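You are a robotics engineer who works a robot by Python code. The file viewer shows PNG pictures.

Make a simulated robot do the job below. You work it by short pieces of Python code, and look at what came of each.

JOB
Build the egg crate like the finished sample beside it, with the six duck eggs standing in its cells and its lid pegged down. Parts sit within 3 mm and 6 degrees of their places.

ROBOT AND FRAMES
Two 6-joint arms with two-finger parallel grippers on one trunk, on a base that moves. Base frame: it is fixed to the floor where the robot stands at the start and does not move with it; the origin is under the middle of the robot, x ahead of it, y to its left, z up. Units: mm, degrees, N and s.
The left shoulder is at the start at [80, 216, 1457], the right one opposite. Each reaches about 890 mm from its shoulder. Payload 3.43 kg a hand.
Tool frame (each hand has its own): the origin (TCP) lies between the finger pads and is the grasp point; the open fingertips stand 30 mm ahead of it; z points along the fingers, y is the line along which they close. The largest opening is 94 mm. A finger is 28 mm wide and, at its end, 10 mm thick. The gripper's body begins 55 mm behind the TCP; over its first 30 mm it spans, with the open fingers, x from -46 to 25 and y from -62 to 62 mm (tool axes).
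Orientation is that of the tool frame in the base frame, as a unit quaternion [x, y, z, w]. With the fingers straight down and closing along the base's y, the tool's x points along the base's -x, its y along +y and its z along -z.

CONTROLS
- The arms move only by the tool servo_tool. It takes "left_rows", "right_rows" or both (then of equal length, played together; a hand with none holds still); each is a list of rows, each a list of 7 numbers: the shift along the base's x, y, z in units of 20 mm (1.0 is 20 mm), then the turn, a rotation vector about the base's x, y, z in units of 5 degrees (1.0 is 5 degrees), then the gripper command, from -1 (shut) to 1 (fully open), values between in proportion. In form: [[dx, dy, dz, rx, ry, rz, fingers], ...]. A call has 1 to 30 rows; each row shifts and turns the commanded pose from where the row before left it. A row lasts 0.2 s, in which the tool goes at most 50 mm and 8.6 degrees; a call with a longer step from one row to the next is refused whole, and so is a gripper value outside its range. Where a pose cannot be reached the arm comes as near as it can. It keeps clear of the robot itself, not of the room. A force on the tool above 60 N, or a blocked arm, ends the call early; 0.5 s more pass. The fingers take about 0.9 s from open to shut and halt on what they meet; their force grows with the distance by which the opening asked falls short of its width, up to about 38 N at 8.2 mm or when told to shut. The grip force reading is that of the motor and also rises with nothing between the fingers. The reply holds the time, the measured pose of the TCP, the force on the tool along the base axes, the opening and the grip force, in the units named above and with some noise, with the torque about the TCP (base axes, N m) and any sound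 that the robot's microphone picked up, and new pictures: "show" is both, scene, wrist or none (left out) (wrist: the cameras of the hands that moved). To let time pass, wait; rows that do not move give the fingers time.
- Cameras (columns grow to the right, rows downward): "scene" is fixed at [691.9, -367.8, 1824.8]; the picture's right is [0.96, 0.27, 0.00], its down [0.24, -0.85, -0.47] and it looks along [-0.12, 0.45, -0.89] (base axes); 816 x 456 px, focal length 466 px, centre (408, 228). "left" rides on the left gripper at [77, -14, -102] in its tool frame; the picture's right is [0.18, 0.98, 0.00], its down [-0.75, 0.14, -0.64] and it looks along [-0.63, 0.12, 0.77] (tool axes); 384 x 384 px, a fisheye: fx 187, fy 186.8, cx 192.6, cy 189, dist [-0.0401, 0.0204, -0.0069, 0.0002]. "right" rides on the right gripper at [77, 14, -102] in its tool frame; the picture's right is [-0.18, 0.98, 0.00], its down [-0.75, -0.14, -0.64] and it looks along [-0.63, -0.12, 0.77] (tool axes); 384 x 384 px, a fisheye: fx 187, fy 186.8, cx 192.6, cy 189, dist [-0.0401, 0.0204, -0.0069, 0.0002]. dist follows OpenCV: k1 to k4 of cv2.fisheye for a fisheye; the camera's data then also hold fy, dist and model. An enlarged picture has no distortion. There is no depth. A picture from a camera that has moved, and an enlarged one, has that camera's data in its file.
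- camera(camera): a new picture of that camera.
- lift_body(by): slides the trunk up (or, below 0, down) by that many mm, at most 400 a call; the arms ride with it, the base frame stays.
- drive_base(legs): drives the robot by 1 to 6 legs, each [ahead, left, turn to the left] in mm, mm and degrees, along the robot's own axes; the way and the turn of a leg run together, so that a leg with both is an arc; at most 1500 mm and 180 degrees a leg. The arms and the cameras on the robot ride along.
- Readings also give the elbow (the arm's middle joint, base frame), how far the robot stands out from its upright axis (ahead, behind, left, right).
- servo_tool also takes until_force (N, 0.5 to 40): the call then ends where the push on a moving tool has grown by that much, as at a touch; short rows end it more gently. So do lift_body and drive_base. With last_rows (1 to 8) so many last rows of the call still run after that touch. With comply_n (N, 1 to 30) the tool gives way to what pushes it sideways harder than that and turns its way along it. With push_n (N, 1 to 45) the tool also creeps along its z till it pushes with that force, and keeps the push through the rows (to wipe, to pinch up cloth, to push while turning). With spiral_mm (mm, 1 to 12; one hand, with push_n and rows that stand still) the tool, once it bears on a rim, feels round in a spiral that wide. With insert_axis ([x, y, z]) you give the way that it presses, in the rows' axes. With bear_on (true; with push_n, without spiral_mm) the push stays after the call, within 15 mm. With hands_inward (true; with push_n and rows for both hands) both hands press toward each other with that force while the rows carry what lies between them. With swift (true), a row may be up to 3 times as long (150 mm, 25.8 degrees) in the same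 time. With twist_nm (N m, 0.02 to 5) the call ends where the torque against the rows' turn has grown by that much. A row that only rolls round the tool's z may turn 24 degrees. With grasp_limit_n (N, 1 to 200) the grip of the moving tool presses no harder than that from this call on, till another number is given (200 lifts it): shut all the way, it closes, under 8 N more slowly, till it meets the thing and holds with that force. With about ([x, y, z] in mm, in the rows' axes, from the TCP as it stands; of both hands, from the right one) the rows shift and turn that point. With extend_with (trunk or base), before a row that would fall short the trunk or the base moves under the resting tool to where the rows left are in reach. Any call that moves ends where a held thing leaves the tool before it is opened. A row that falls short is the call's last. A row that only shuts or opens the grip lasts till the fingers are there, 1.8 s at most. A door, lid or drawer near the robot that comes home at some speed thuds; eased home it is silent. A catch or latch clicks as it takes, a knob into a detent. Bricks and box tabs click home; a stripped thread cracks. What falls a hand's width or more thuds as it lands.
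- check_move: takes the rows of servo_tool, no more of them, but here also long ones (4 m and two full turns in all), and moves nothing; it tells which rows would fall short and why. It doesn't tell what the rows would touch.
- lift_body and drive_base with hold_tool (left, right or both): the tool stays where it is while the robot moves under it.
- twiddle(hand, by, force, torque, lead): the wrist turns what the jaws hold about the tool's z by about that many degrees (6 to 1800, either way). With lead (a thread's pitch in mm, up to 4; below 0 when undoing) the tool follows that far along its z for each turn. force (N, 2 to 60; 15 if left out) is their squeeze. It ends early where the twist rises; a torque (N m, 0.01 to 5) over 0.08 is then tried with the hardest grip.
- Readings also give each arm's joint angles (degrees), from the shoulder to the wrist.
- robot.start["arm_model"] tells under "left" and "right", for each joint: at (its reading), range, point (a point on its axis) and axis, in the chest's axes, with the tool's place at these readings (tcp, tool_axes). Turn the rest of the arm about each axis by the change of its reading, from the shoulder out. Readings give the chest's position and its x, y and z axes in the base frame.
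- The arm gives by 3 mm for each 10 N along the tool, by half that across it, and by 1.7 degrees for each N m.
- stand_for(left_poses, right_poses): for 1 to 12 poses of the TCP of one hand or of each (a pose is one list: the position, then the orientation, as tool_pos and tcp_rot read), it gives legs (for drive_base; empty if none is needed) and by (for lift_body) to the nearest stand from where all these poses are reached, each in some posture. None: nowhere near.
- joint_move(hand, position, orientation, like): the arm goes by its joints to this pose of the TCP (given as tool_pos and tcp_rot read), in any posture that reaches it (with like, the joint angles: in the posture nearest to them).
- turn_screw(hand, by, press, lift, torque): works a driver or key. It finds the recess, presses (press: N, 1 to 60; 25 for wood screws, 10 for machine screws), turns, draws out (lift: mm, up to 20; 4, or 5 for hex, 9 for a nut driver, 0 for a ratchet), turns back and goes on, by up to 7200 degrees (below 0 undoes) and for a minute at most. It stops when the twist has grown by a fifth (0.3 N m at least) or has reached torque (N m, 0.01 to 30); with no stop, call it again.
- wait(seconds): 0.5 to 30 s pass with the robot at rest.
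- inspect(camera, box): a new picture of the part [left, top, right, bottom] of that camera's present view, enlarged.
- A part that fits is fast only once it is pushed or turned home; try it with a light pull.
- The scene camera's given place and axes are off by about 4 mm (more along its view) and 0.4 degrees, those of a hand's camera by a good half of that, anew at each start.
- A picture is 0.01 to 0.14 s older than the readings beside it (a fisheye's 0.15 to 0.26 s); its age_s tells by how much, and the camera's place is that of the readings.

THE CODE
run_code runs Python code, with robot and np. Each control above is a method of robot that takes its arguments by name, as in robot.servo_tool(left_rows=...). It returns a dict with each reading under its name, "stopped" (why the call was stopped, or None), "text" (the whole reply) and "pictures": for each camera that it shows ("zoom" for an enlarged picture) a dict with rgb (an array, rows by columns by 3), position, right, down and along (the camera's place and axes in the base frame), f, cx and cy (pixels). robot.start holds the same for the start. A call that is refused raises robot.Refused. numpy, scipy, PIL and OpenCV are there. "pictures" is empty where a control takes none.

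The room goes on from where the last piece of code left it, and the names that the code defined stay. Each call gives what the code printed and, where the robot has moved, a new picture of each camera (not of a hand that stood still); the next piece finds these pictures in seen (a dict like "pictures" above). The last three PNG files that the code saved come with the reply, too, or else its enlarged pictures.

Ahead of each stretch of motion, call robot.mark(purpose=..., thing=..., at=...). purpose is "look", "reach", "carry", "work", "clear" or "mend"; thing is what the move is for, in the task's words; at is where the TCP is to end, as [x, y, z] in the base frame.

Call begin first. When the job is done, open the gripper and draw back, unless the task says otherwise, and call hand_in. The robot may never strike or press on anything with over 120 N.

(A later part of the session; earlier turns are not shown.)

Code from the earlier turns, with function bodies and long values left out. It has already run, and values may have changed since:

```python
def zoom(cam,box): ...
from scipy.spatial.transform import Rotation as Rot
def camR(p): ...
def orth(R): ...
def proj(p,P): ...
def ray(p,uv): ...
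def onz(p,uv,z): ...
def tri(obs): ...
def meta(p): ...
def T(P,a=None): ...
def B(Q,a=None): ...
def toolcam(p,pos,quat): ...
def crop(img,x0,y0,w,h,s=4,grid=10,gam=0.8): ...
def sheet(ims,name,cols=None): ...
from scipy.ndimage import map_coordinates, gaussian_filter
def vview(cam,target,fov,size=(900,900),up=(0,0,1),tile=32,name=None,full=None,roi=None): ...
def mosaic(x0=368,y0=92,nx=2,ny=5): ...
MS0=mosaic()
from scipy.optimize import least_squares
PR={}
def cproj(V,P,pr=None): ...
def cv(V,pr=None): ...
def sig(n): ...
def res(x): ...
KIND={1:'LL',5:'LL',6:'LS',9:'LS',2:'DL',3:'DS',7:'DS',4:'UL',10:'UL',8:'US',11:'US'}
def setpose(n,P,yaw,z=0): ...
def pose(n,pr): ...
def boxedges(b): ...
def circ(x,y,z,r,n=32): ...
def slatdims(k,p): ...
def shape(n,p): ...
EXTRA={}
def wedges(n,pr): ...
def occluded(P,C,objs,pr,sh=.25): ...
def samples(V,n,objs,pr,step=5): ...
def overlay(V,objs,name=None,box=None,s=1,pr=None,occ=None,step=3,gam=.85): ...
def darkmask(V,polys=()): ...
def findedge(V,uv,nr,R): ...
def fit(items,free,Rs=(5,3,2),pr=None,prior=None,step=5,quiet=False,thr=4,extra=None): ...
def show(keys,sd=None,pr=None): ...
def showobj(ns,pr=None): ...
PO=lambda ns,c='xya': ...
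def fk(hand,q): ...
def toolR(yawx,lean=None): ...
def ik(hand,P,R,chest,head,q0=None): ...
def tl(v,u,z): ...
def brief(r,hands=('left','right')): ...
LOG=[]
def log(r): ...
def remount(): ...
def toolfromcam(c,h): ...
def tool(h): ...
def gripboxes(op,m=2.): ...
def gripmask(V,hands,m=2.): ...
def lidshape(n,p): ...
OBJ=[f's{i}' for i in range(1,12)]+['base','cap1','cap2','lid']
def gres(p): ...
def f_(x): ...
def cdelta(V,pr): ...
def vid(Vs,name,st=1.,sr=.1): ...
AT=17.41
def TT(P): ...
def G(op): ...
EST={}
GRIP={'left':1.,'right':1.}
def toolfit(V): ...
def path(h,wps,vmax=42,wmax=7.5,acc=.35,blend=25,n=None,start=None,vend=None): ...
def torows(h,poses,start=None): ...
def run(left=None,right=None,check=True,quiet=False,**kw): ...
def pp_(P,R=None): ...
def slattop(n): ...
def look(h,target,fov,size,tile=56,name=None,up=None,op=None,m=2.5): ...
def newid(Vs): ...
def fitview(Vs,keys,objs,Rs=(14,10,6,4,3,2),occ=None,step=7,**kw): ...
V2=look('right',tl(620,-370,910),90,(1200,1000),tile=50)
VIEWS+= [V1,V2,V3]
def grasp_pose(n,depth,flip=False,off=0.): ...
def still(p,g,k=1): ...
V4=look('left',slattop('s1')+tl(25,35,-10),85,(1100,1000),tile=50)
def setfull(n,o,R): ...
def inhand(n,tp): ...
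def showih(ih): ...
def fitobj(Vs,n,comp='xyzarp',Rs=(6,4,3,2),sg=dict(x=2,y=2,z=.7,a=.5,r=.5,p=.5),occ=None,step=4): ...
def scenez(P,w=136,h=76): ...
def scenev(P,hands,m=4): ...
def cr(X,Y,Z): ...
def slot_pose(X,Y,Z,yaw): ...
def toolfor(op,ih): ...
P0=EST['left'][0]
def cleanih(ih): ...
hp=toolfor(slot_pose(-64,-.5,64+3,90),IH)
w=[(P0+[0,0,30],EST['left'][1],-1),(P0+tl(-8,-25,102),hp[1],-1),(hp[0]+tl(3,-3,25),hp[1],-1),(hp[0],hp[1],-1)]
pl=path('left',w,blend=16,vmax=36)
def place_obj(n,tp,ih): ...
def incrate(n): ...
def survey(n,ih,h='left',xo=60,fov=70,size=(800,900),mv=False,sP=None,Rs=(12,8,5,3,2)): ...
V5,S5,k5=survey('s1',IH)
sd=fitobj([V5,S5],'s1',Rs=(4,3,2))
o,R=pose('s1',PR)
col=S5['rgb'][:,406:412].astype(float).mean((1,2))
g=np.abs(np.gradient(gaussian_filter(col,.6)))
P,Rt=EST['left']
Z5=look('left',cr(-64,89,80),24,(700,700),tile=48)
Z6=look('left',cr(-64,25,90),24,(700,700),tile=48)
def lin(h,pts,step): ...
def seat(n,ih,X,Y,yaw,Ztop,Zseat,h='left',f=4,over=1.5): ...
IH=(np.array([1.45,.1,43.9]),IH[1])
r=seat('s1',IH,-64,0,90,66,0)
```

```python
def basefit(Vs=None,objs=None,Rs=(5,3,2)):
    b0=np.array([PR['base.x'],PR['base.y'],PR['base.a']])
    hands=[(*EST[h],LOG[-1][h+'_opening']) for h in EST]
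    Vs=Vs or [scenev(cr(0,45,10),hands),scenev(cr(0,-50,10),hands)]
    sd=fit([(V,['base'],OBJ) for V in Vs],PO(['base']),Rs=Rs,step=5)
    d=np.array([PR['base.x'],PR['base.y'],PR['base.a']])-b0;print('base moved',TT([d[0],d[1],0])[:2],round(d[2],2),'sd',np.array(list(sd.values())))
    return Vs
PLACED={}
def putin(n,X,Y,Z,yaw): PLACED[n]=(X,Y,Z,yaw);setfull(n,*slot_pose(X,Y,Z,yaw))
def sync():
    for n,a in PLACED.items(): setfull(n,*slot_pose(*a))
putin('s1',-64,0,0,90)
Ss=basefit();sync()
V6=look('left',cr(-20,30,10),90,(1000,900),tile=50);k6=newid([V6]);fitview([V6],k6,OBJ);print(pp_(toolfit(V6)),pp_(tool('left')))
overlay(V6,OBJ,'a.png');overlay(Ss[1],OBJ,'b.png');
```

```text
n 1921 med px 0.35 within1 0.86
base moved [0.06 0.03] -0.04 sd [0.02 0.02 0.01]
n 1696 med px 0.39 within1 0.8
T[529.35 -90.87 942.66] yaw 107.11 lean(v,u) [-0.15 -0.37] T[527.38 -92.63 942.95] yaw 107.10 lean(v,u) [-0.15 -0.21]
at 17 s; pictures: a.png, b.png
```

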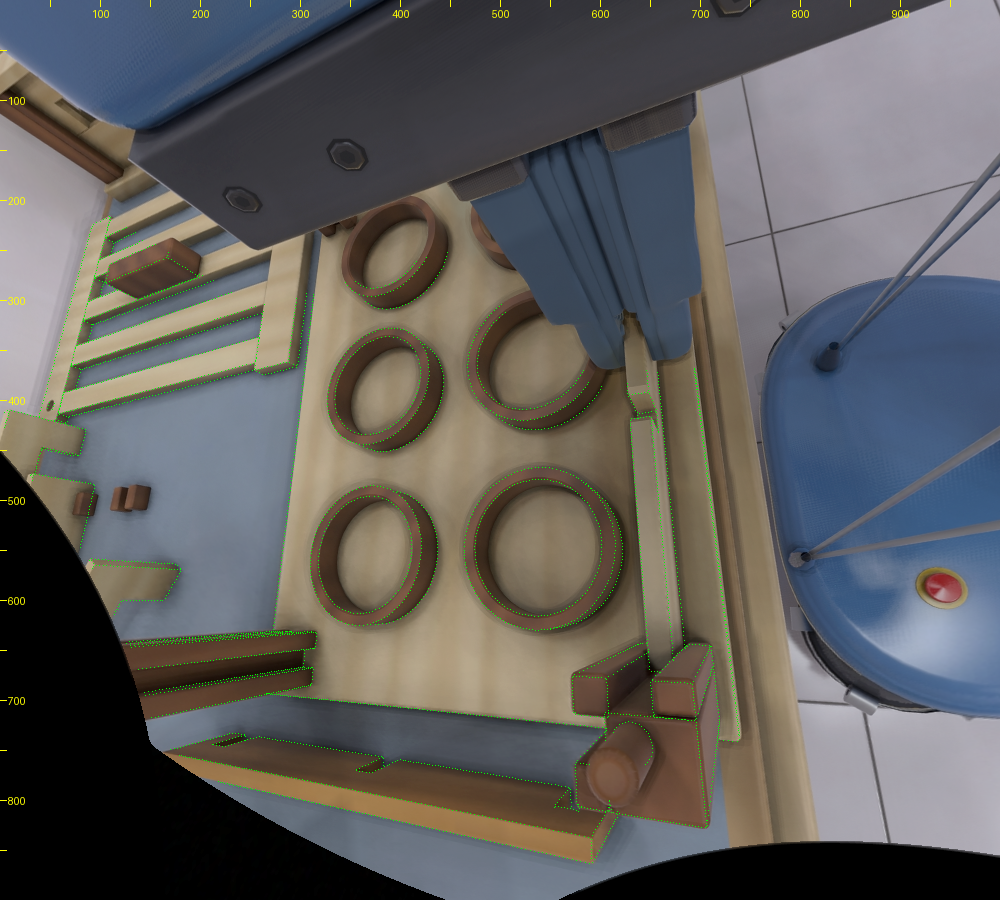

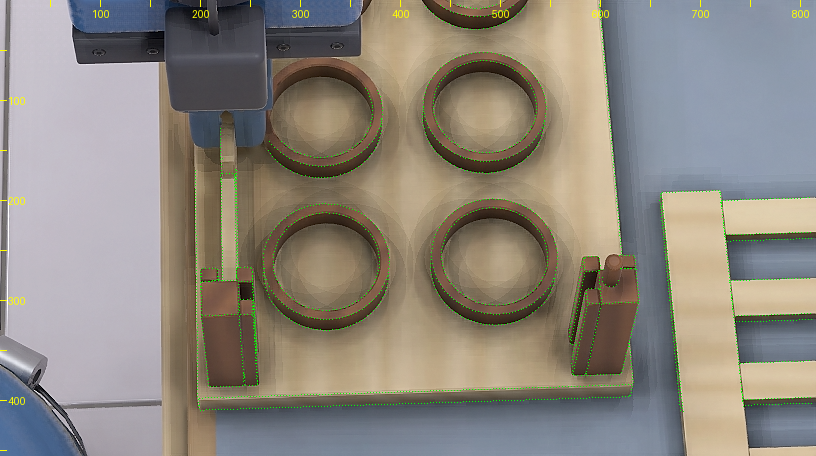

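```python
NOM={}
def mix(a,b,w):
    return a[0]+(b[0]-a[0])*w,Rot.from_rotvec(Rot.from_matrix(b[1]@a[1].T).as_rotvec()*w).as_matrix()@a[1]
def measured(h,tp,w=.35):
    NOM[h]=mix(NOM[h],tp,w);EST[h]=tp
def run(left=None,right=None,check=True,quiet=False,**kw):
    PS={h:list(p) for h,p in(('left',left),('right',right)) if p};N=max(map(len,PS.values()))
    for h in PS:PS[h]+=[PS[h][-1]]*(N-len(PS[h]))
    rows={h+'_rows':torows(h,PS[h]) for h in PS}
    if check:
        c=robot.check_move(**rows)
        if 'every row is in reach' not in c['text']: print('CHECK',c['text']);raise RuntimeError('not in reach')
    before={h:tool(h) for h in PS}
    r=robot.servo_tool(**rows,**kw);e=log(r)
    for h in PS:
        end=PS[h][-1]
        if r['stopped']:
            got=EST[h][0]+toolfromcam(e['cam'+h],h)[0]-before[h][0]
            pts=[(EST[h][0],EST[h][1],GRIP[h])]+PS[h];best=(1e9,)
            for a,b in zip(pts,pts[1:]):
                d=b[0]-a[0];t=np.clip((got-a[0])@d/max(d@d,1e-9),0,1);ds=np.linalg.norm(a[0]+t*d-got)
                if ds<best[0]-1e-6:best=(ds,(*mix(a,b,t),b[2]))
            end=best[1]
        NOM[h]=(NOM[h][0]+end[0]-EST[h][0],end[1]@EST[h][1].T@NOM[h][1]);EST[h]=end[:2];GRIP[h]=end[2]
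    if not quiet: print('rows',N,end=' ');brief(r,PS)
    return r
tp=toolfit(V6);EST['left']=tp;NOM['left']=(tp[0]+tl(.15,-.1,0),Rot.from_rotvec(np.radians(tl(-.05,.13,.17))).as_matrix()@tp[1])
EST['right']=NOM['right']=toolfit(V2)
def go_nom(h): EST[h]=NOM[h]
def release_and_reach(gp,via,op=22,h='left',relop=12,rise=22,hover=26,**kw):
    go_nom(h);P,R=EST[h]
    first=[(P,R,G(relop))];GRIP[h],g0=G(relop),GRIP[h]
    w=[(P+[0,0,rise],R,G(relop))]+via+[(gp[0]+[0,0,hover+12],gp[1],G(op)),(gp[0],gp[1],G(op))]
    pl=path(h,w,blend=14,**kw);GRIP[h]=g0
    return first+pl
def afterpick(n,h='left',xo=45,sP=None):
    tp=EST[h];V=look(h,tp[0]+tp[1]@[xo,5,35],80,(1000,900),tile=52);k=newid([V])
    fitview([V],k,[o for o in OBJ if o!=n],Rs=(12,8,5,3,2));tp=toolfit(V);print('tool',pp_(tp),'| aim',pp_(EST[h]),'| read',pp_(tool(h)))
    measured(h,tp)
    S=scenev(tp[0]+tp[1]@[-50,0,30] if sP is None else sP,[(*tp,4)])
    sd=fitobj([V,S],n,sg=dict(x=2,y=2,z=.4,a=1.5,r=2,p=.3));ih=inhand(n,tp);showih(ih)
    return V,S,cleanih(ih)
gp=grasp_pose('s5',14);P=EST['left'][0]
pl=release_and_reach(gp,[(P+tl(12,15,50),gp[1],G(16))])
print([np.round(TT(p[0])).tolist() for p in pl])
robot.mark(purpose='clear',thing='first long lower wall board',at=(P+[0,0,22]).round(1).tolist())
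r=run(pl[:1])
robot.mark(purpose='reach',thing='second long lower wall board',at=gp[0].round(1).tolist())
r=run(pl[1:]+still(gp,-1))
V7,S7,IH=afterpick('s5');overlay(V7,OBJ,'a.png');
```

```text
[[529.0, -91.0, 943.0], [530.0, -91.0, 954.0], [535.0, -85.0, 977.0], [553.0, -60.0, 991.0], [578.0, -29.0, 988.0], [602.0, 3.0, 985.0], [627.0, 35.0, 983.0], [651.0, 66.0, 980.0], [676.0, 98.0, 977.0], [700.0, 130.0, 974.0], [725.0, 162.0, 971.0], [737.0, 178.0, 960.0], [737.0, 178.0, 940.0], [737.0, 178.0, 932.0]]
rows 1 t 17.4 stopped None chest [246.2, -101.0, 1505.6]
left [531.6, 70.2, 943.1] [0.594, 0.804, 0.001, 0.003] F [0.2, 0.1, 0.5] Tq [-0.01, 0.01, 0.0] open 11.9 grip 0.2 q [-28.6, -12.5, 0.0, 109.8, 0.0, -96.8, -61.4]
rows 14 t 21.1 stopped None chest [246.3, -101.0, 1505.7]
left [651.3, 389.4, 933.5] [0.594, 0.805, 0.001, -0.002] F [1.3, 0.0, 0.0] Tq [-0.01, 0.02, -0.01] open 3.8 grip 38.4 q [16.8, 19.0, 0.0, 70.8, -0.2, -89.8, -106.7]
n 377 med px 0.64 within1 0.82
tool T[734.15 177.31 937.15] yaw 107.16 lean(v,u) [ 0.24 -0.67] | aim T[737.45 178.09 931.59] yaw 107.39 lean(v,u) [0. 0.] | read T[734.69 176.34 932.93] yaw 107.13 lean(v,u) [0.1  0.12]
n 259 med px 0.64 within1 0.73
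in hand [ 0.97  3.1  50.06] rot [-0.62 -0.28  0.07]
at 21 s; pictures: scene, left, a.png
```

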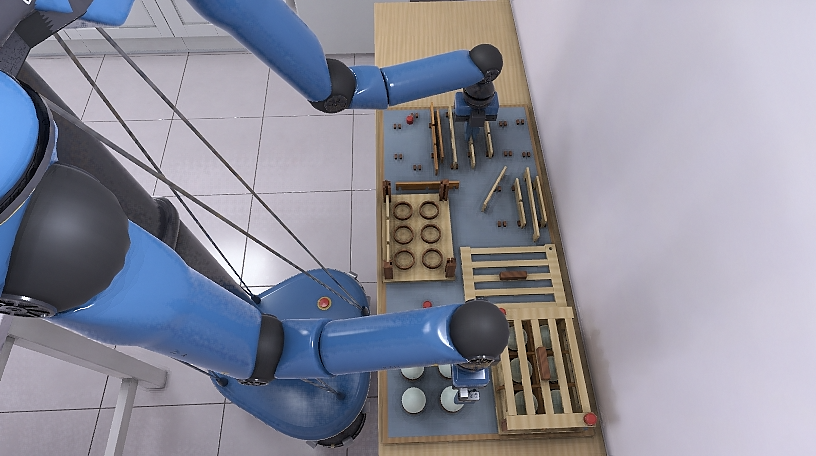

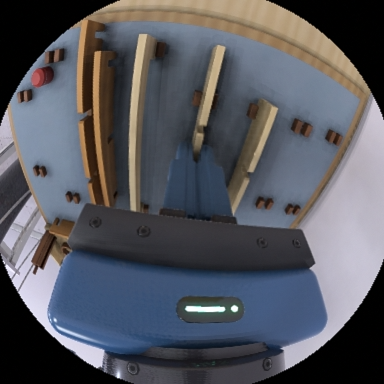

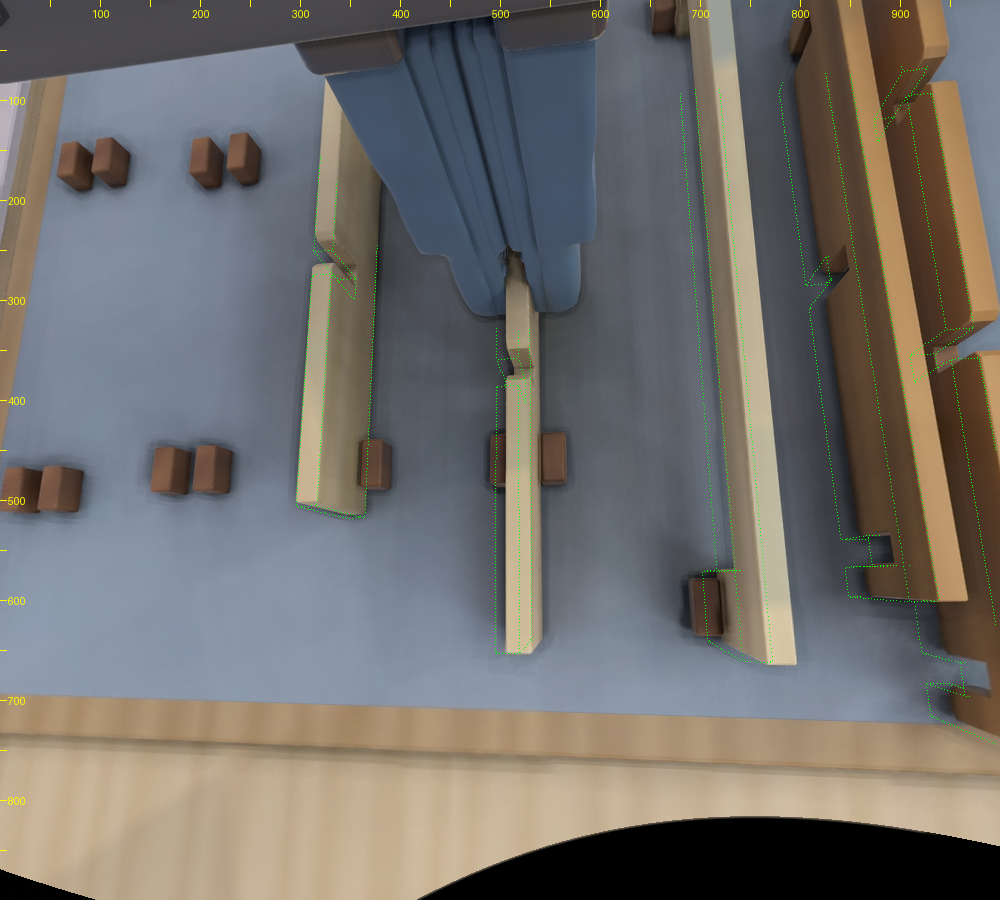

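```python
NOM['left']=EST['left']=gp
setpose('s5',B([736.79,180.79,0]),107.39)
def initview(V,tp):
    "set the view's own correction so that its tool lies at tp"
    ks=[f"{V['id']}.{i}" for i in range(6)]
    def f(x):
        PR.update(zip(ks,x));a=toolfit(V);return np.r_[a[0]-tp[0],Rot.from_matrix(a[1]@tp[1].T).as_rotvec()*300]
    s=least_squares(f,np.zeros(6));f(s.x)
def expect(h):
    return NOM[h][0],tool(h)[1]
def holdshape(n,p):
    Bx=[[(-p['kl']/2,p['kl']/2),(s*p['kg'],s*(p['kg']+p['kw']))[::s],(0,p['kh'])] for s in(-1,1)];E=[]
    for q in Bx:E+=boxedges(q)
    return np.array(E,float),np.array(Bx,float),[]
EXTRA['k']=holdshape
def matshape(n,p):
    a,b=p['ma'],p['mb'];c=[(-a,-b,0),(a,-b,0),(a,b,0),(-a,b,0)]
    E=[]
    for i in range(4):
        q=np.linspace(c[i],c[(i+1)%4],13);E+=[[q[j],q[j+1]] for j in range(12)]
    return np.array(E,float),np.zeros((0,3,2)),[]
EXTRA['mat']=matshape
PR.update(kl=12.,kg=3.2,kw=6.,kh=8.,ma=185.,mb=390.)
cm=cv(MS0)
hp_=[(175,198),(181,379),(277,132),(295,444),(388,193),(401,373),(487,128),(518,439),(599,188),(620,367),(704,185),(730,365),(809,182),(838,360),(912,171),(949,366),(773,572),(803,782),(885,568),(921,779),(1002,564),(1043,786)]
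HP=TT(onz(cm,hp_,PR['z0']+8));print(HP[:,:2].round(1).tolist())
mc=TT(onz(cm,[(92,110),(939,89),(122,2073)],PR['z0']));print(mc)
```

```text
[[557.5, 226.6], [557.5, 132.4], [602.0, 261.3], [602.4, 98.8], [647.6, 226.4], [647.2, 132.6], [692.2, 260.7], [692.2, 98.4], [737.1, 226.3], [736.7, 132.7], [781.8, 226.6], [781.8, 132.3], [826.6, 226.8], [826.3, 133.4], [871.3, 231.4], [871.2, 128.9], [786.9, 32.0], [786.5, -61.6], [831.0, 32.4], [831.1, -61.8], [877.3, 32.8], [876.6, -66.3]]
[[ 522.74  283.26  887.59]
 [ 892.65  283.72  887.59]
 [ 522.99 -495.9   887.59]]
at 21 s; pictures: none, as the robot has not moved
```

```python
KS=[]
for i,q in enumerate(HP):
    setpose(f'k{i}',tl(q[0],q[1],0),AT+90);KS.append(f'k{i}')
setpose('mat',tl(707.7,-106.2,0),AT)
cur={k:PR[k] for k in PR if k.startswith('s1.')}
setpose('s1',B([556.97,180.45,0]),107.4)
OBJ=[f's{i}' for i in range(1,12)]+['base','cap1','cap2','lid']+KS+['mat']
for V in(V4,):V['w']=.5
sd=fit([(V,KS+['mat'],OBJ) for V in VIEWS+[V4]],PO(KS,'xy')+PO(['mat'])+'kl kg kw kh ma mb'.split(),Rs=(6,4,3,2),step=6);show('kl kg kw kh ma mb'.split(),sd)
print(TT(np.array([[PR[k+'.x'],PR[k+'.y'],0] for k in KS+['mat']]))[:,:2].round(1).tolist(),PR['mat.a'])
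overlay(MS0,OBJ,'b.png',(50,50,1150,900))
PR.update(cur)
def fitview(Vs,keys,objs,Rs=(10,6,4,3,2),occ=None,step=7,**kw):
    pri={k:(PR[k],2.) if int(k[-1])<3 else (0,.12) for k in keys}
    return fit([(V,objs,occ or OBJ) for V in Vs],keys,Rs=Rs,prior=pri,step=step,**kw)
def afterpick(n,h='left',xo=45,sP=None,V=None):
    tp=EST[h]
    if V is None: V=look(h,tp[0]+tp[1]@[xo,5,35],80,(1000,900),tile=52)
    k=newid([V]);initview(V,expect(h))
    fitview([V],k,[o for o in OBJ if o!=n],Rs=(12,8,5,3,2));tp=toolfit(V);print('tool',pp_(tp),'| aim',pp_(EST[h]),'| read',pp_(tool(h)))
    measured(h,tp)
    S=scenev(tp[0]+tp[1]@[-50,0,30] if sP is None else sP,[(*tp,4)])
    sd=fitobj([V,S],n,sg=dict(x=2,y=2,z=.4,a=1.5,r=2,p=.3));ih=inhand(n,tp);showih(ih)
    return V,S,cleanih(ih)
V7,S7,IH=afterpick('s5',V=V7);overlay(V7,OBJ,'a.png');
```

```text
n 4598 med px 0.29 within1 0.93
kl=11.47±0.07  kg=3.14±0.04  kw=5.70±0.05  kh=7.57±0.05  ma=184.71±0.07  mb=389.56±0.04
[[557.6, 225.1], [557.8, 131.1], [602.6, 259.3], [602.6, 97.0], [647.6, 225.0], [647.5, 131.2], [692.6, 259.2], [692.4, 96.9], [737.5, 225.0], [737.4, 131.1], [782.4, 225.0], [782.4, 131.1], [827.4, 225.1], [827.3, 131.2], [872.4, 229.4], [872.3, 127.0], [787.3, 30.1], [787.3, -63.8], [832.2, 30.1], [832.3, -63.7], [877.2, 34.3], [877.1, -67.8], [707.4, -106.6]] 17.419944575826232
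n 1274 med px 0.4 within1 0.88
tool T[737.12 177.65 932.34] yaw 107.16 lean(v,u) [0.26 0.01] | aim T[737.45 178.09 931.59] yaw 107.39 lean(v,u) [0. 0.] | read T[734.69 176.34 932.93] yaw 107.13 lean(v,u) [0.1  0.12]
n 390 med px 0.13 within1 0.95
in hand [ 0.3   0.24 45.05] rot [-0.48 -0.44 -0.  ]
at 21 s; pictures: b.png, a.png
```

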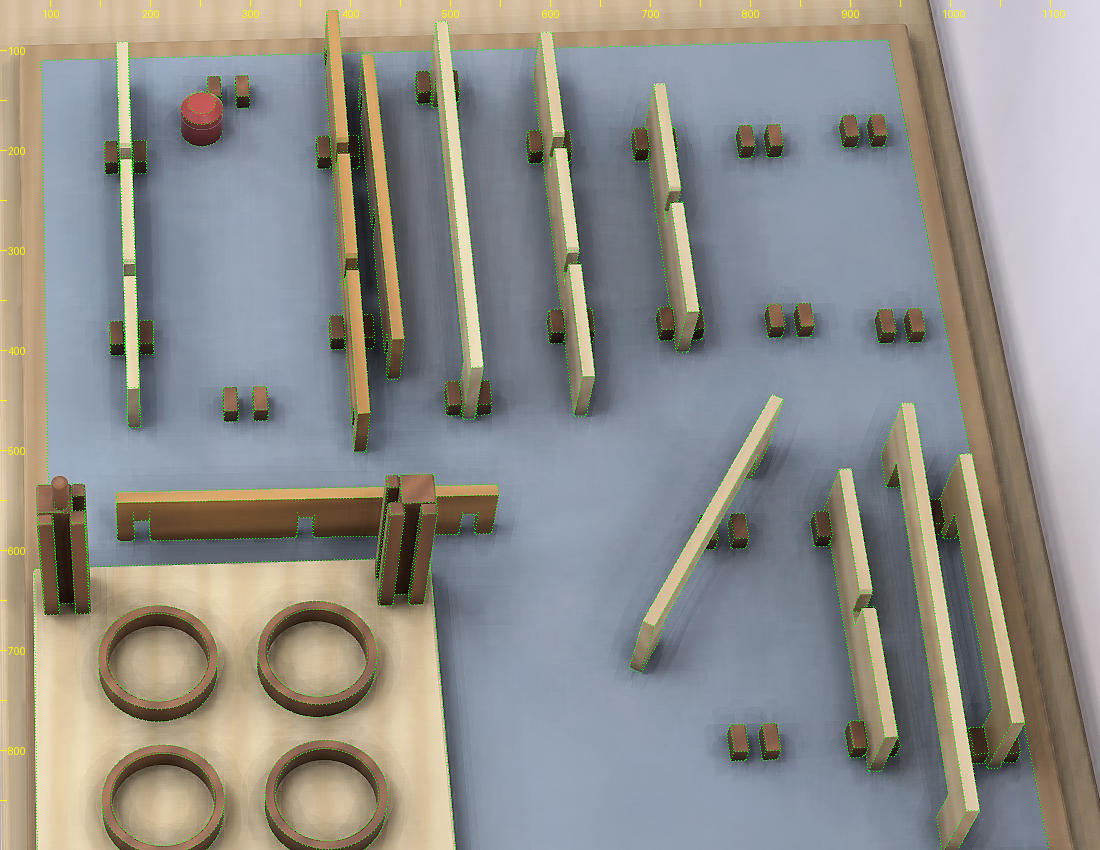

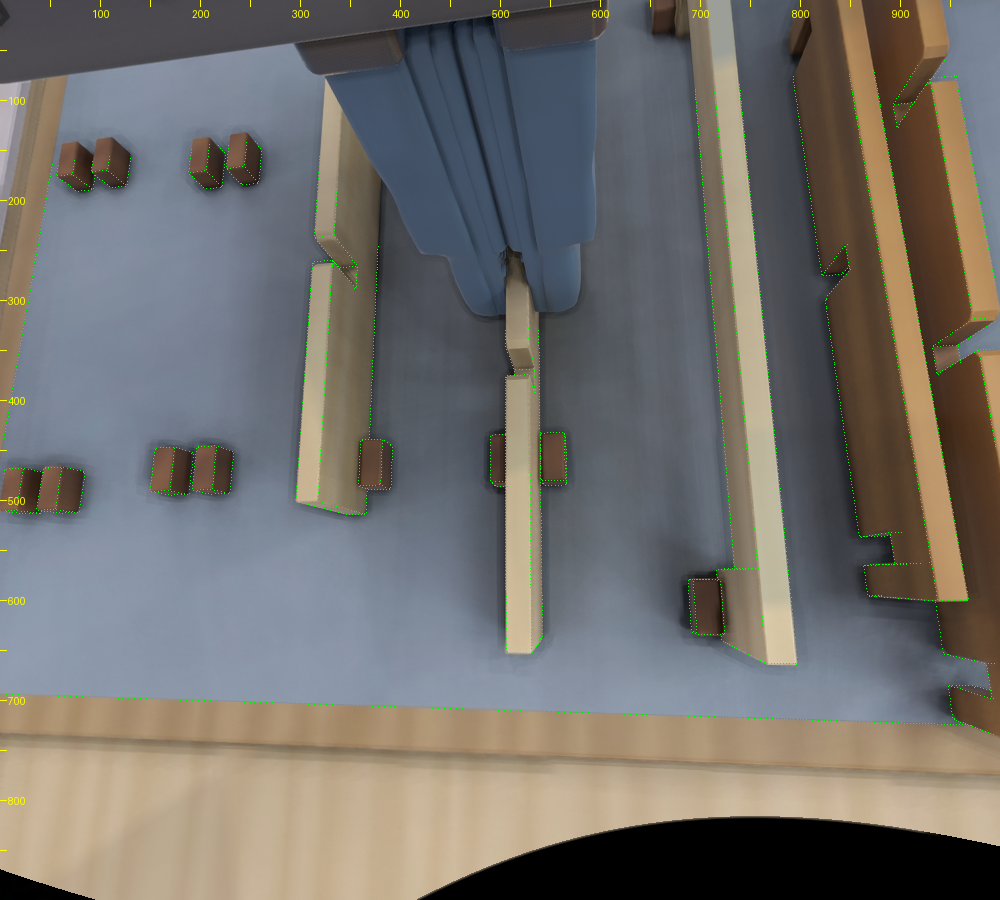

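```python
def survey(n,ih,h='left',xo=60,fov=75,size=(900,900),sP=None,Rs=(10,6,4,3,2),zo=55):
    tp=tool(h);place_obj(n,EST[h],ih)
    V=look(h,tp[0]+tp[1]@[xo,0,zo],fov,size,tile=48);k=newid([V]);initview(V,expect(h));place_obj(n,toolfit(V),ih)
    fitview([V],k,[o for o in OBJ if o!=n],Rs=Rs);tp=toolfit(V);place_obj(n,tp,ih)
    fitview([V],k,['base']+list(PLACED),Rs=(3,2),step=5);tp=toolfit(V)
    print('tool',pp_(tp),'| aim',pp_(EST[h]),'| read',pp_(tool(h)))
    measured(h,tp);place_obj(n,tp,ih)
    S=scenev(tp[0]+tp[1]@[-60,0,50] if sP is None else sP,[(*tp,LOG[-1][h+'_opening'])])
    incrate(n)
    sd=fitobj([V,S],n,Rs=(4,3,2),sg=dict(x=.7,y=.7,z=.15,a=.3,r=.1,p=.08));incrate(n);ih2=inhand(n,tp);showih(ih2)
    return V,S,ih2
def ends_view(n,V,S,h='left',ends=None):
    o,R=pose(n,PR);L=slatdims(KIND[int(n[1:])],PR)[0];e=ends or [o+R@[s*L/2,0,0] for s in(1,-1)]
    e.sort(key=lambda q:-(q-EST[h][0])@EST[h][1][:,0])
    Z=look(h,e[0],20,(600,600),tile=56);Z['id']=V['id'];a=overlay(Z,OBJ,gam=.7,step=5)
    u,v=cproj(S,e[1])[0].astype(int);u=int(np.clip(u,60,756));v=int(np.clip(v,60,396));b=overlay(S,OBJ,box=(u-60,v-60,u+60,v+60),s=5,gam=.7)
    sheet([a,b],'b.png')
go_nom('left');P0,R0=EST['left']
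hp=toolfor(slot_pose(64,.3,64+3,90),IH)
w=[(P0+[0,0,40],R0,-1),(P0+tl(-15,-35,100),hp[1],-1),(hp[0]+tl(2,3,23),hp[1],-1),(hp[0],hp[1],-1)]
pl=path('left',w,blend=16,vmax=36)
robot.mark(purpose='carry',thing='second long lower wall board',at=hp[0].round(1).tolist())
r=run(pl+still(hp,-1))
V8,S8,IH2=survey('s5',IH);overlay(V8,OBJ,'a.png');ends_view('s5',V8,S8)
```

```text
rows 15 t 24.3 stopped None chest [246.3, -100.9, 1505.7]
left [653.9, 111.4, 1012.8] [0.594, 0.805, 0.001, -0.002] F [-0.5, -0.6, -0.4] Tq [-0.01, 0.01, 0.01] open 3.8 grip 38.4 q [-19.5, 7.2, 0.0, 101.3, -0.2, -108.6, -70.4]
n 1860 med px 0.37 within1 0.84
n 1486 med px 0.49 within1 0.77
tool T[ 658.45  -90.06 1012.51] yaw 107.17 lean(v,u) [0.37 0.12] | aim T[ 657.48  -89.66 1011.64] yaw 107.37 lean(v,u) [0.27 0.14] | read T[ 654.77  -90.51 1012.17] yaw 107.09 lean(v,u) [0.22 0.13]
s5 ends [65.31 88.9  68.03] [ 64.67 -88.94  67.71] mid [64.99 -0.02 67.87] yaw,pitch,roll [89.79 -0.1  -0.03]
n 333 med px 0.54 within1 0.83
s5 ends [65.45 89.07 67.94] [ 63.49 -88.75  67.58] mid [64.47  0.16 67.76] yaw,pitch,roll [89.37 -0.11  0.  ]
in hand [ 0.47 -0.29 45.16] rot [-0.12 -0.25  0.42]
at 24 s; pictures: scene, left, a.png, b.png
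```

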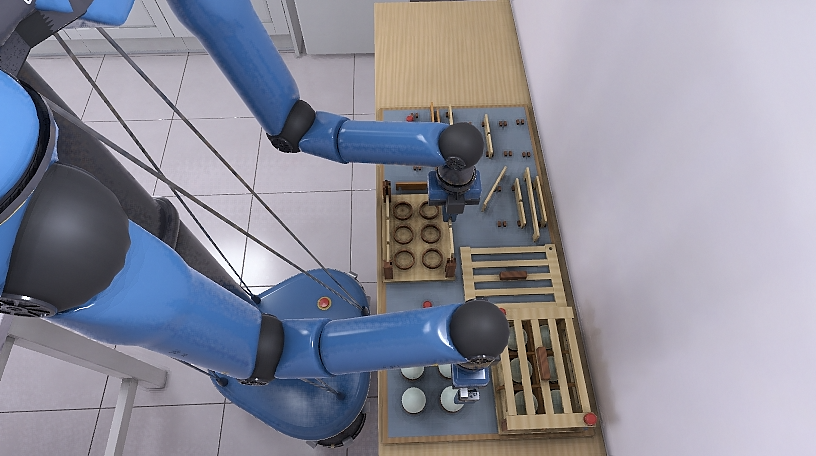

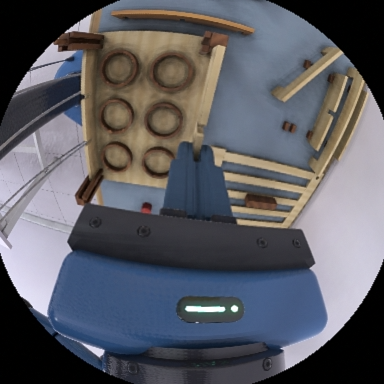

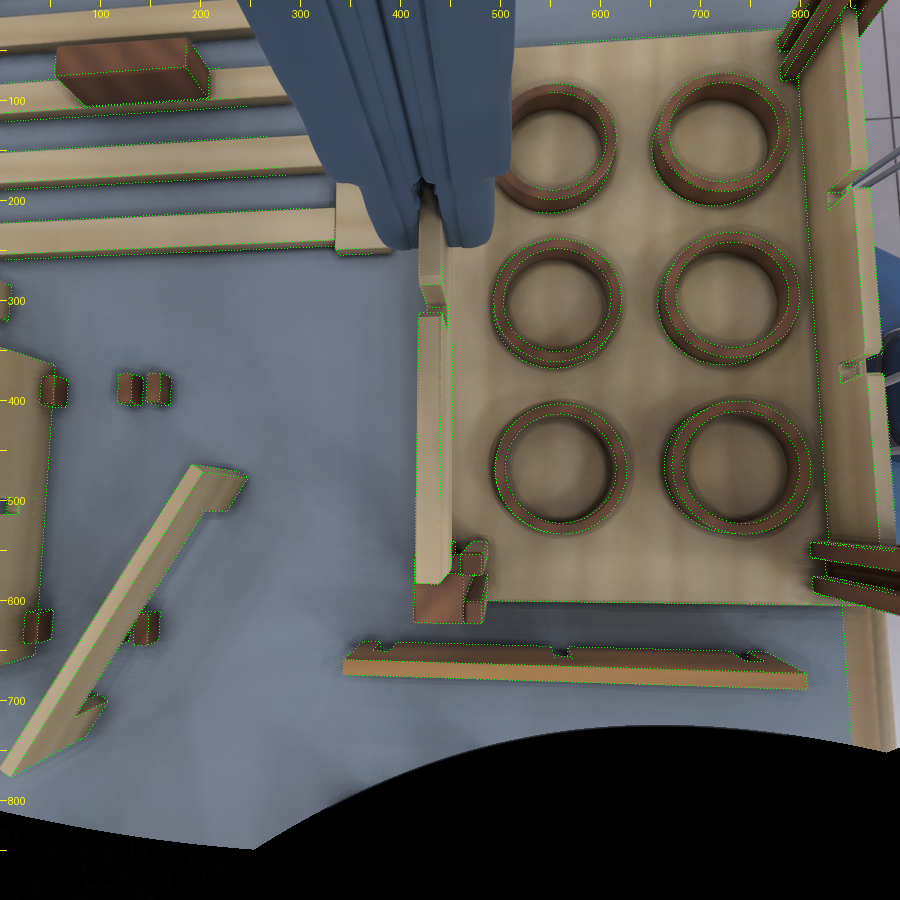

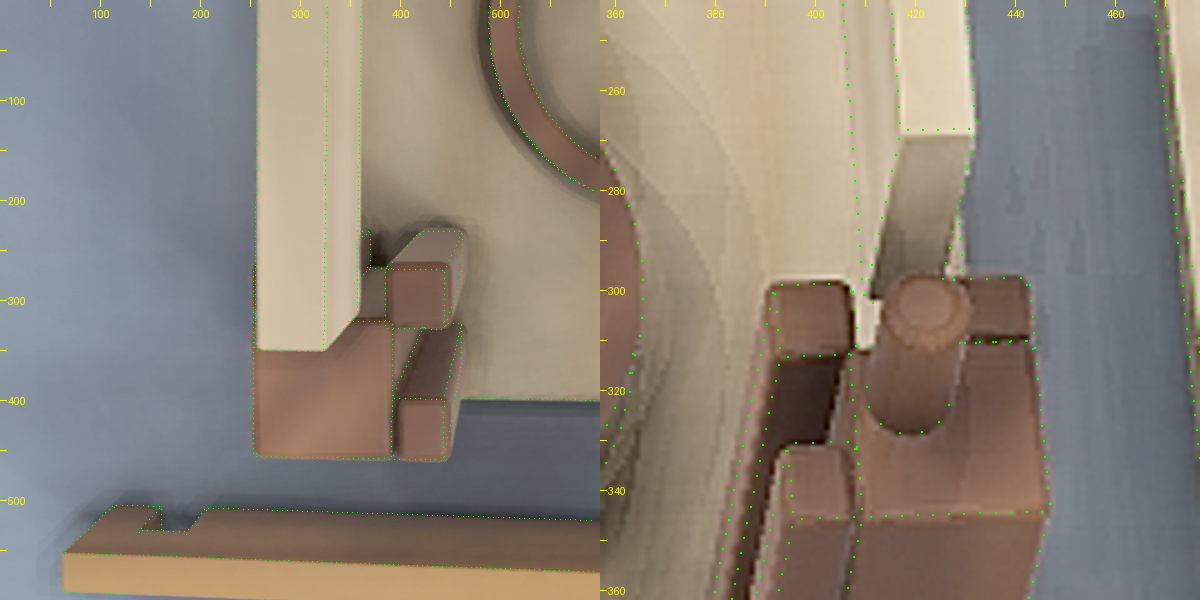

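```python
tp=EST['left']
for nm,Vs in(('hand',[V8]),('scene',[S8])):
    place_obj('s5',tp,IH);sd=fitobj(Vs,'s5',Rs=(5,4,3,2),sg=dict(x=.7,y=.7,z=.15,a=.5,r=.1,p=.08));print(nm);incrate('s5');showih(inhand('s5',tp))
place_obj('s5',tp,IH)
S8['mask'][:]=True
overlay(S8,['s5','base'],'a.png',(340,40,480,350),4,gam=.7);print('tips',cproj(S8,[tp[0]+tp[1]@[-13.5,y,30] for y in(-2.5,2.5)]))
Z=look('left',tp[0]+tp[1]@[45,0,20],50,(700,1100),tile=40);Z['id']=V8['id'];Z['mask'][:]=True;overlay(Z,['s5','base'],'b.png',gam=.7,step=6);
```

```text
n 186 med px 0.19 within1 0.95
hand
s5 ends [65.27 89.01 67.97] [ 64.51 -88.82  67.7 ] mid [64.89  0.1  67.83] yaw,pitch,roll [89.76 -0.09 -0.  ]
in hand [ 0.41  0.14 45.09] rot [-0.12 -0.28  0.03]
n 156 med px 0.14 within1 0.94
scene
s5 ends [64.31 88.41 67.99] [ 63.47 -89.42  67.7 ] mid [63.89 -0.5  67.84] yaw,pitch,roll [89.73 -0.1  -0.03]
in hand [-0.19 -0.86 45.07] rot [-0.15 -0.27  0.06]
tips [[400.16  83.39]
 [414.79  83.03]]
at 24 s; pictures: a.png, b.png
```

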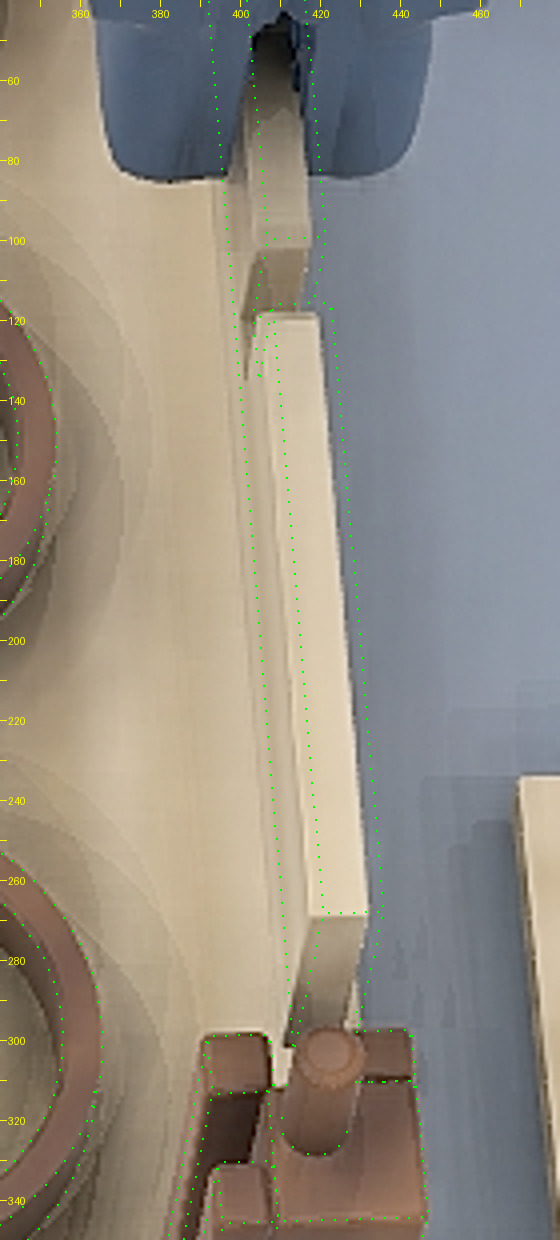

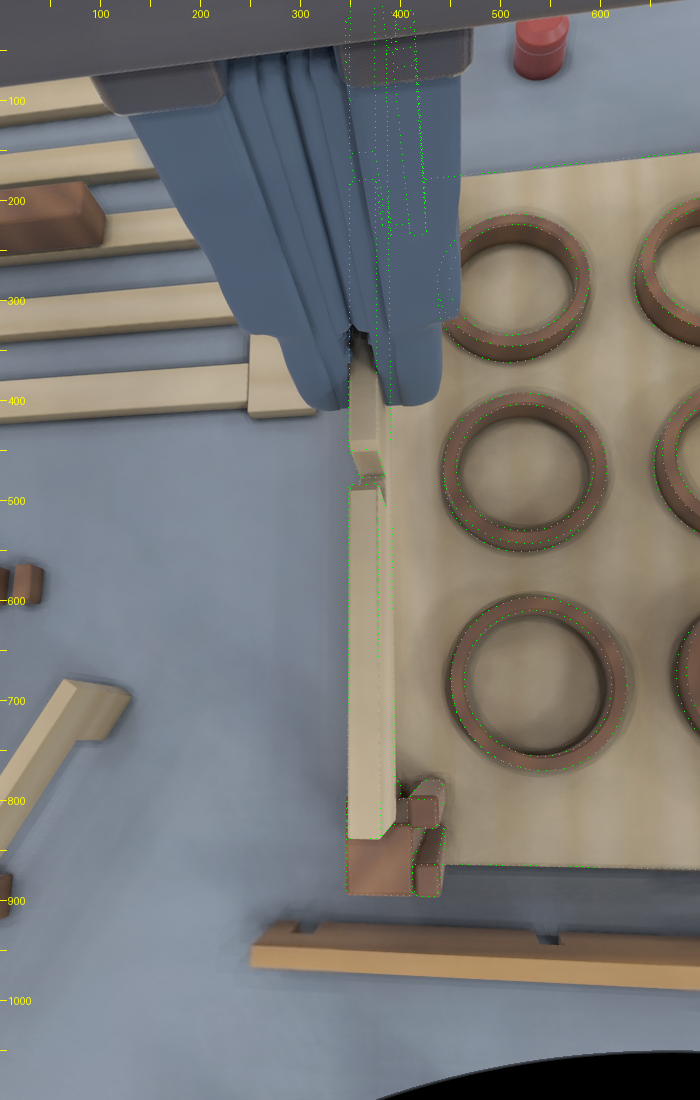

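```python
IHc=(np.array([.25,-.03,45.1]),Rot.from_rotvec(np.radians([-.1,-.27,.12])).as_matrix()@np.diag([1,-1,-1.]))
place_obj('s5',EST['left'],IHc);incrate('s5')
a=toolfor(slot_pose(64,0,65.4,90),IHc)
robot.mark(purpose='carry',thing='second long lower wall board',at=toolfor(slot_pose(64,0,0,90),IHc)[0].round(1).tolist())
r=run([(*a,-1)])
def survey(n,ih,h='left',xo=60,fov=75,size=(900,900),sP=None,Rs=(10,6,4,3,2),zo=55):
    tp=tool(h);place_obj(n,EST[h],ih)
    V=look(h,tp[0]+tp[1]@[xo,0,zo],fov,size,tile=48);k=newid([V]);initview(V,expect(h));place_obj(n,toolfit(V),ih)
    fitview([V],k,[o for o in OBJ if o!=n],Rs=Rs,quiet=True);tp=toolfit(V);place_obj(n,tp,ih)
    fitview([V],k,['base']+list(PLACED),Rs=(3,2),step=5);tp=toolfit(V)
    print('tool',pp_(tp),'| aim',pp_(EST[h]),'| read',pp_(tool(h)))
    measured(h,tp);place_obj(n,tp,ih)
    S=scenev(tp[0]+tp[1]@[-60,0,50] if sP is None else sP,[(*tp,LOG[-1][h+'_opening'])])
    print('pred ',end='');incrate(n);out=[]
    for nm,W in(('scene',S),('hand ',V)):
        place_obj(n,tp,ih);ks=[f'{n}.{c}' for c in 'xya']
        fit([(W,[n],OBJ)],ks,Rs=(5,4,3,2),prior={k:(PR[k],s_) for k,s_ in zip(ks,(.7,.7,.4))},step=4,quiet=True);print(nm,end=' ');incrate(n);out.append(inhand(n,tp))
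    ih2=mix(out[1],out[0],.3);place_obj(n,tp,ih2);showih(ih2)
    return V,S,ih2
V9,S9,IH2=survey('s5',IHc);incrate('s5');ends_view('s5',V9,S9)
```

```text
s5 ends [65.24 88.85 67.97] [ 64.21 -88.98  67.67] mid [64.72 -0.07 67.82] yaw,pitch,roll [89.67 -0.1   0.02]
rows 1 t 24.8 stopped None chest [246.4, -100.9, 1505.7]
left [654.8, 110.4, 1009.2] [0.591, 0.807, 0.001, -0.002] F [-0.3, 0.6, -0.1] Tq [-0.01, -0.04, 0.03] open 3.8 grip 37.7 q [-19.6, 7.2, 0.0, 100.9, -0.2, -108.2, -69.9]
n 1509 med px 0.46 within1 0.78
tool T[ 657.54  -90.24 1010.47] yaw 107.61 lean(v,u) [0.35 0.07] | aim T[ 657.71  -89.92 1010.09] yaw 107.50 lean(v,u) [0.27 0.1 ] | read T[ 654.74  -91.16 1009.59] yaw 107.69 lean(v,u) [0.2  0.11]
pred s5 ends [63.68 88.66 65.91] [ 64.03 -89.18  65.66] mid [63.86 -0.26 65.79] yaw,pitch,roll [90.11 -0.08 -0.03]
scene s5 ends [63.44 87.98 65.91] [ 64.34 -89.86  65.66] mid [63.89 -0.94 65.79] yaw,pitch,roll [90.29 -0.08 -0.03]
hand  s5 ends [63.73 88.83 65.91] [ 64.28 -89.    65.66] mid [64.   -0.09 65.79] yaw,pitch,roll [90.18 -0.08 -0.03]
in hand [ 0.17  0.08 45.1 ] rot [-0.1  -0.27  0.02]
s5 ends [63.64 88.57 65.91] [ 64.3  -89.26  65.66] mid [63.97 -0.34 65.79] yaw,pitch,roll [90.21 -0.08 -0.03]
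at 25 s; pictures: scene, b.png
```

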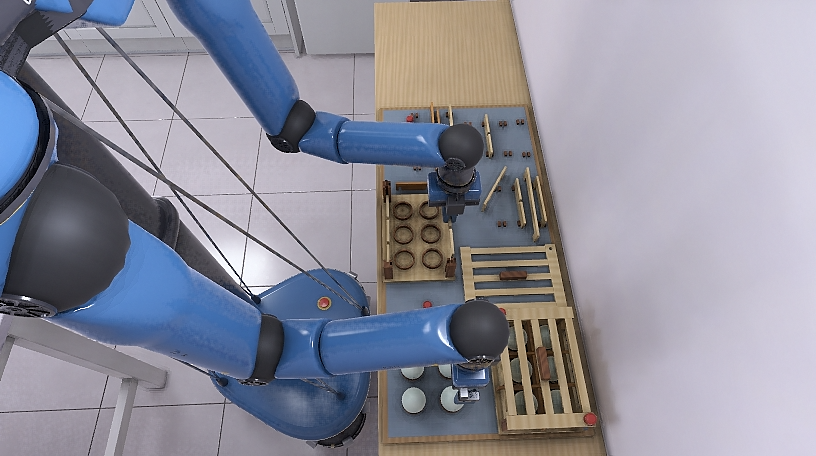

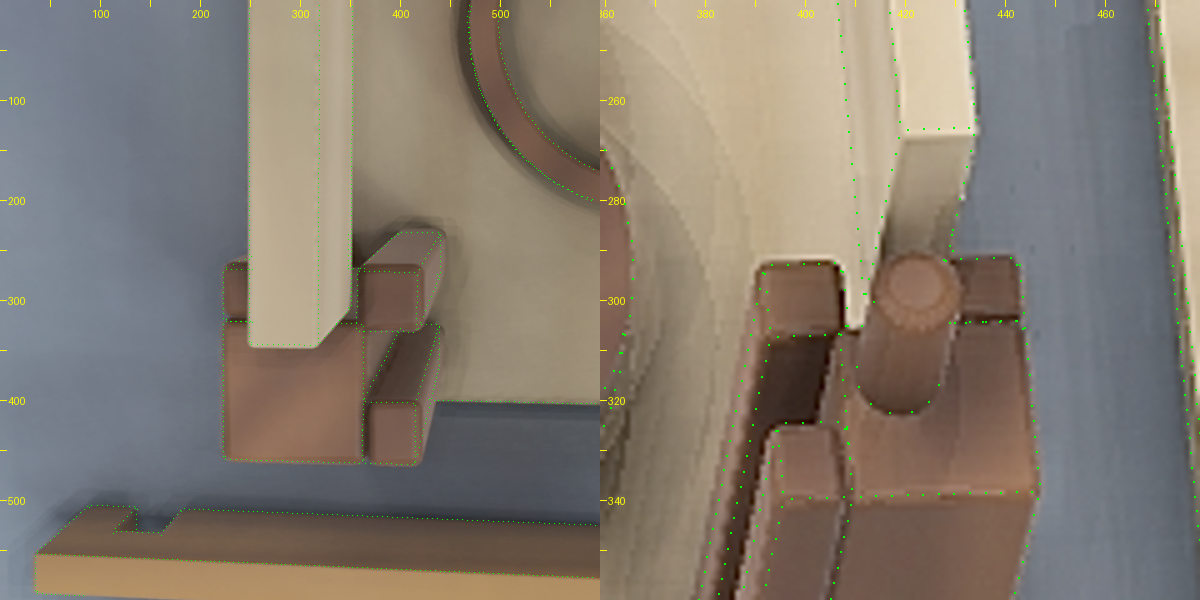

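```python
def seat(n,ih,X,Y,yaw,Zseat,h='left',f=4,over=1.5,gain=.7,first=1.0):
    P,R=EST[h];o,_=pose(n,PR);Z=(o-cr(0,0,0))[2]
    a=toolfor(slot_pose(X,Y,Z,yaw),ih);rv=Rot.from_matrix(a[1]@R.T).as_rotvec()*[.5,.5,gain];Ra=Rot.from_rotvec(rv).as_matrix()@R
    Pa=slot_pose(X,Y,Z,yaw)[0]-Ra@ih[0]
    before=tool(h)[0]
    r=run(**{h:lin(h,[(Pa-[0,0,first],Ra,-1),(Pa-[0,0,Z-Zseat+over],Ra,-1)],5)},until_force=f)
    got=Z+(tool(h)[0]-before)[2];print('bottom now at',round(got,1),'wanted',Zseat)
    return got
got=seat('s5',IH2,64,0,90,0,first=.5)
```

```text
rows 15 t 28.6 stopped stopped in row 15 (left hand): the force on the tool changed by as much as was asked; the commanded pose now lies on the row's line, as far along as the tool got chest [246.4, -101.1, 1505.6]
left [654.6, 110.4, 945.0] [0.591, 0.807, 0.0, -0.003] F [-0.1, -0.5, 1.7] Tq [-0.01, 0.05, -0.04] open 3.8 grip 37.5 q [-19.5, 6.1, 0.0, 90.5, -0.2, -96.8, -69.9]
bottom now at 1.8 wanted 0
at 29 s; pictures: scene, left
```

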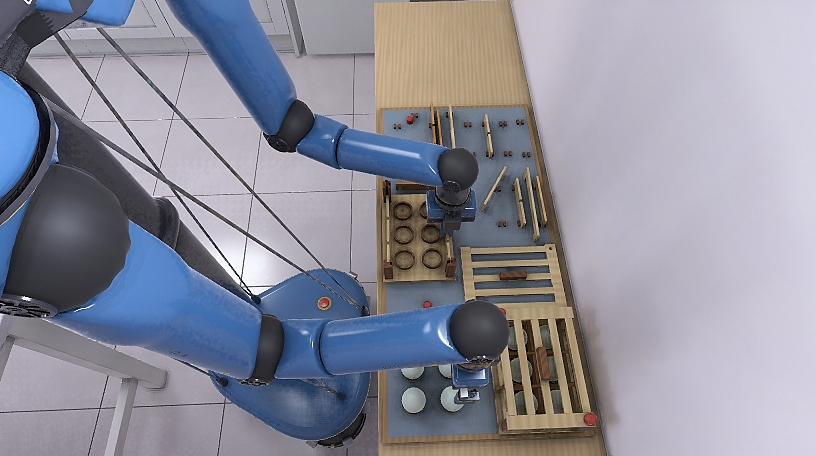

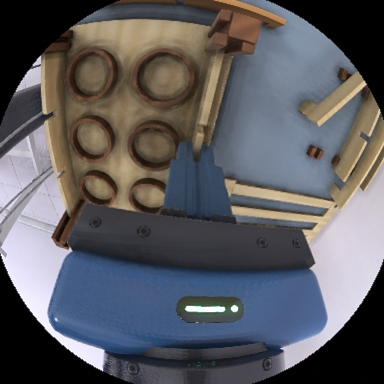

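```python
def afterseat(n,ih,X,Y,Z,yaw,h='left',name='a.png',xo=45):
    putin(n,X,Y,Z,yaw);basefit();sync()
    tp=EST[h];V=look(h,tp[0]+tp[1]@[xo,0,40],85,(900,900),tile=54);k=newid([V]);initview(V,expect(h))
    fitview([V],k,[o for o in OBJ if o!=n]);tp=toolfit(V);print('tool',pp_(tp),'| aim',pp_(EST[h]),'| read',pp_(tool(h)))
    NOM[h]=(np.r_[NOM[h][0][:2],tp[0][2]],NOM[h][1]);measured(h,tp);place_obj(n,tp,ih);incrate(n);sync();overlay(V,OBJ,name);return V
V10=afterseat('s5',IH2,64,0,0,90)
```

```text
n 2005 med px 0.38 within1 0.86
base moved [ 0.14 -0.08] 0.05 sd [0.02 0.02 0.01]
n 1254 med px 0.45 within1 0.84
tool T[657.35 -89.47 944.3 ] yaw 107.63 lean(v,u) [0.22 0.04] | aim T[657.59 -89.86 946.48] yaw 107.46 lean(v,u) [0.31 0.08] | read T[655.08 -90.21 945.6 ] yaw 107.68 lean(v,u) [0.18 0.2 ]
s5 ends [63.38 89.26 -0.46] [ 63.94 -88.57  -0.32] mid [63.66  0.35 -0.39] yaw,pitch,roll [90.18  0.05 -0.06]
at 29 s; pictures: a.png
```

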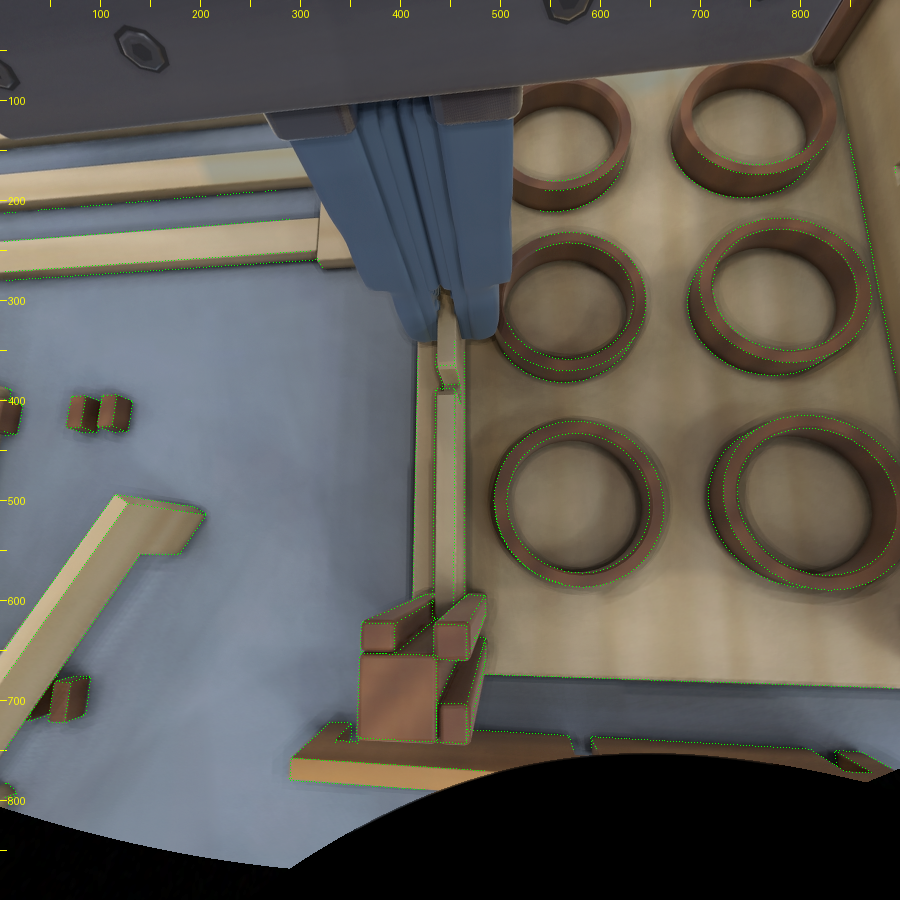

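```python
def fetch(prev,n,name,gp,via,op=22,**kw):
    go_nom('left');P=EST['left'][0]
    pl=release_and_reach(gp,via(P),op=op,**kw)
    print([np.round(TT(p[0])).astype(int).tolist() for p in pl])
    c=robot.check_move(left_rows=torows('left',pl))['text']
    if 'every row is in reach' not in c: raise RuntimeError(c)
    robot.mark(purpose='clear',thing=prev,at=(P+[0,0,22]).round(1).tolist())
    run(pl[:1],quiet=True)
    robot.mark(purpose='reach',thing=name,at=gp[0].round(1).tolist())
    return run(pl[1:]+still(gp,-1))
gp=grasp_pose('s6',14)
r=fetch('second long lower wall board','s6','first short lower wall board',gp,lambda P:[(P+tl(18,18,55),gp[1],G(16))])
V,S,IH=afterpick('s6',xo=35);overlay(V,OBJ,'a.png');
```

```text
[[657, -89, 944], [657, -89, 956], [664, -83, 978], [680, -61, 998], [696, -24, 994], [711, 13, 989], [727, 49, 985], [743, 86, 981], [759, 122, 976], [774, 159, 972], [782, 178, 960], [782, 178, 940], [782, 178, 932]]
rows 13 t 32.8 stopped None chest [246.5, -100.9, 1505.7]
left [692.9, 403.1, 931.6] [0.592, 0.806, 0.001, 0.0] F [1.3, -0.6, -0.8] Tq [-0.03, -0.04, 0.0] open 4.4 grip 37.9 q [15.4, 27.5, 0.0, 57.4, 0.0, -84.8, -105.0]
n 697 med px 0.33 within1 0.89
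tool T[781.62 177.88 931.51] yaw 107.54 lean(v,u) [ 0.12 -0.12] | aim T[782.44 178.09 931.59] yaw 107.39 lean(v,u) [0. 0.] | read T[781.1  177.44 931.69] yaw 107.45 lean(v,u) [0.15 0.01]
n 196 med px 0.18 within1 0.94
in hand [ 0.12  0.17 43.82] rot [-0.04 -0.21  0.15]
at 33 s; pictures: scene, left, a.png
```

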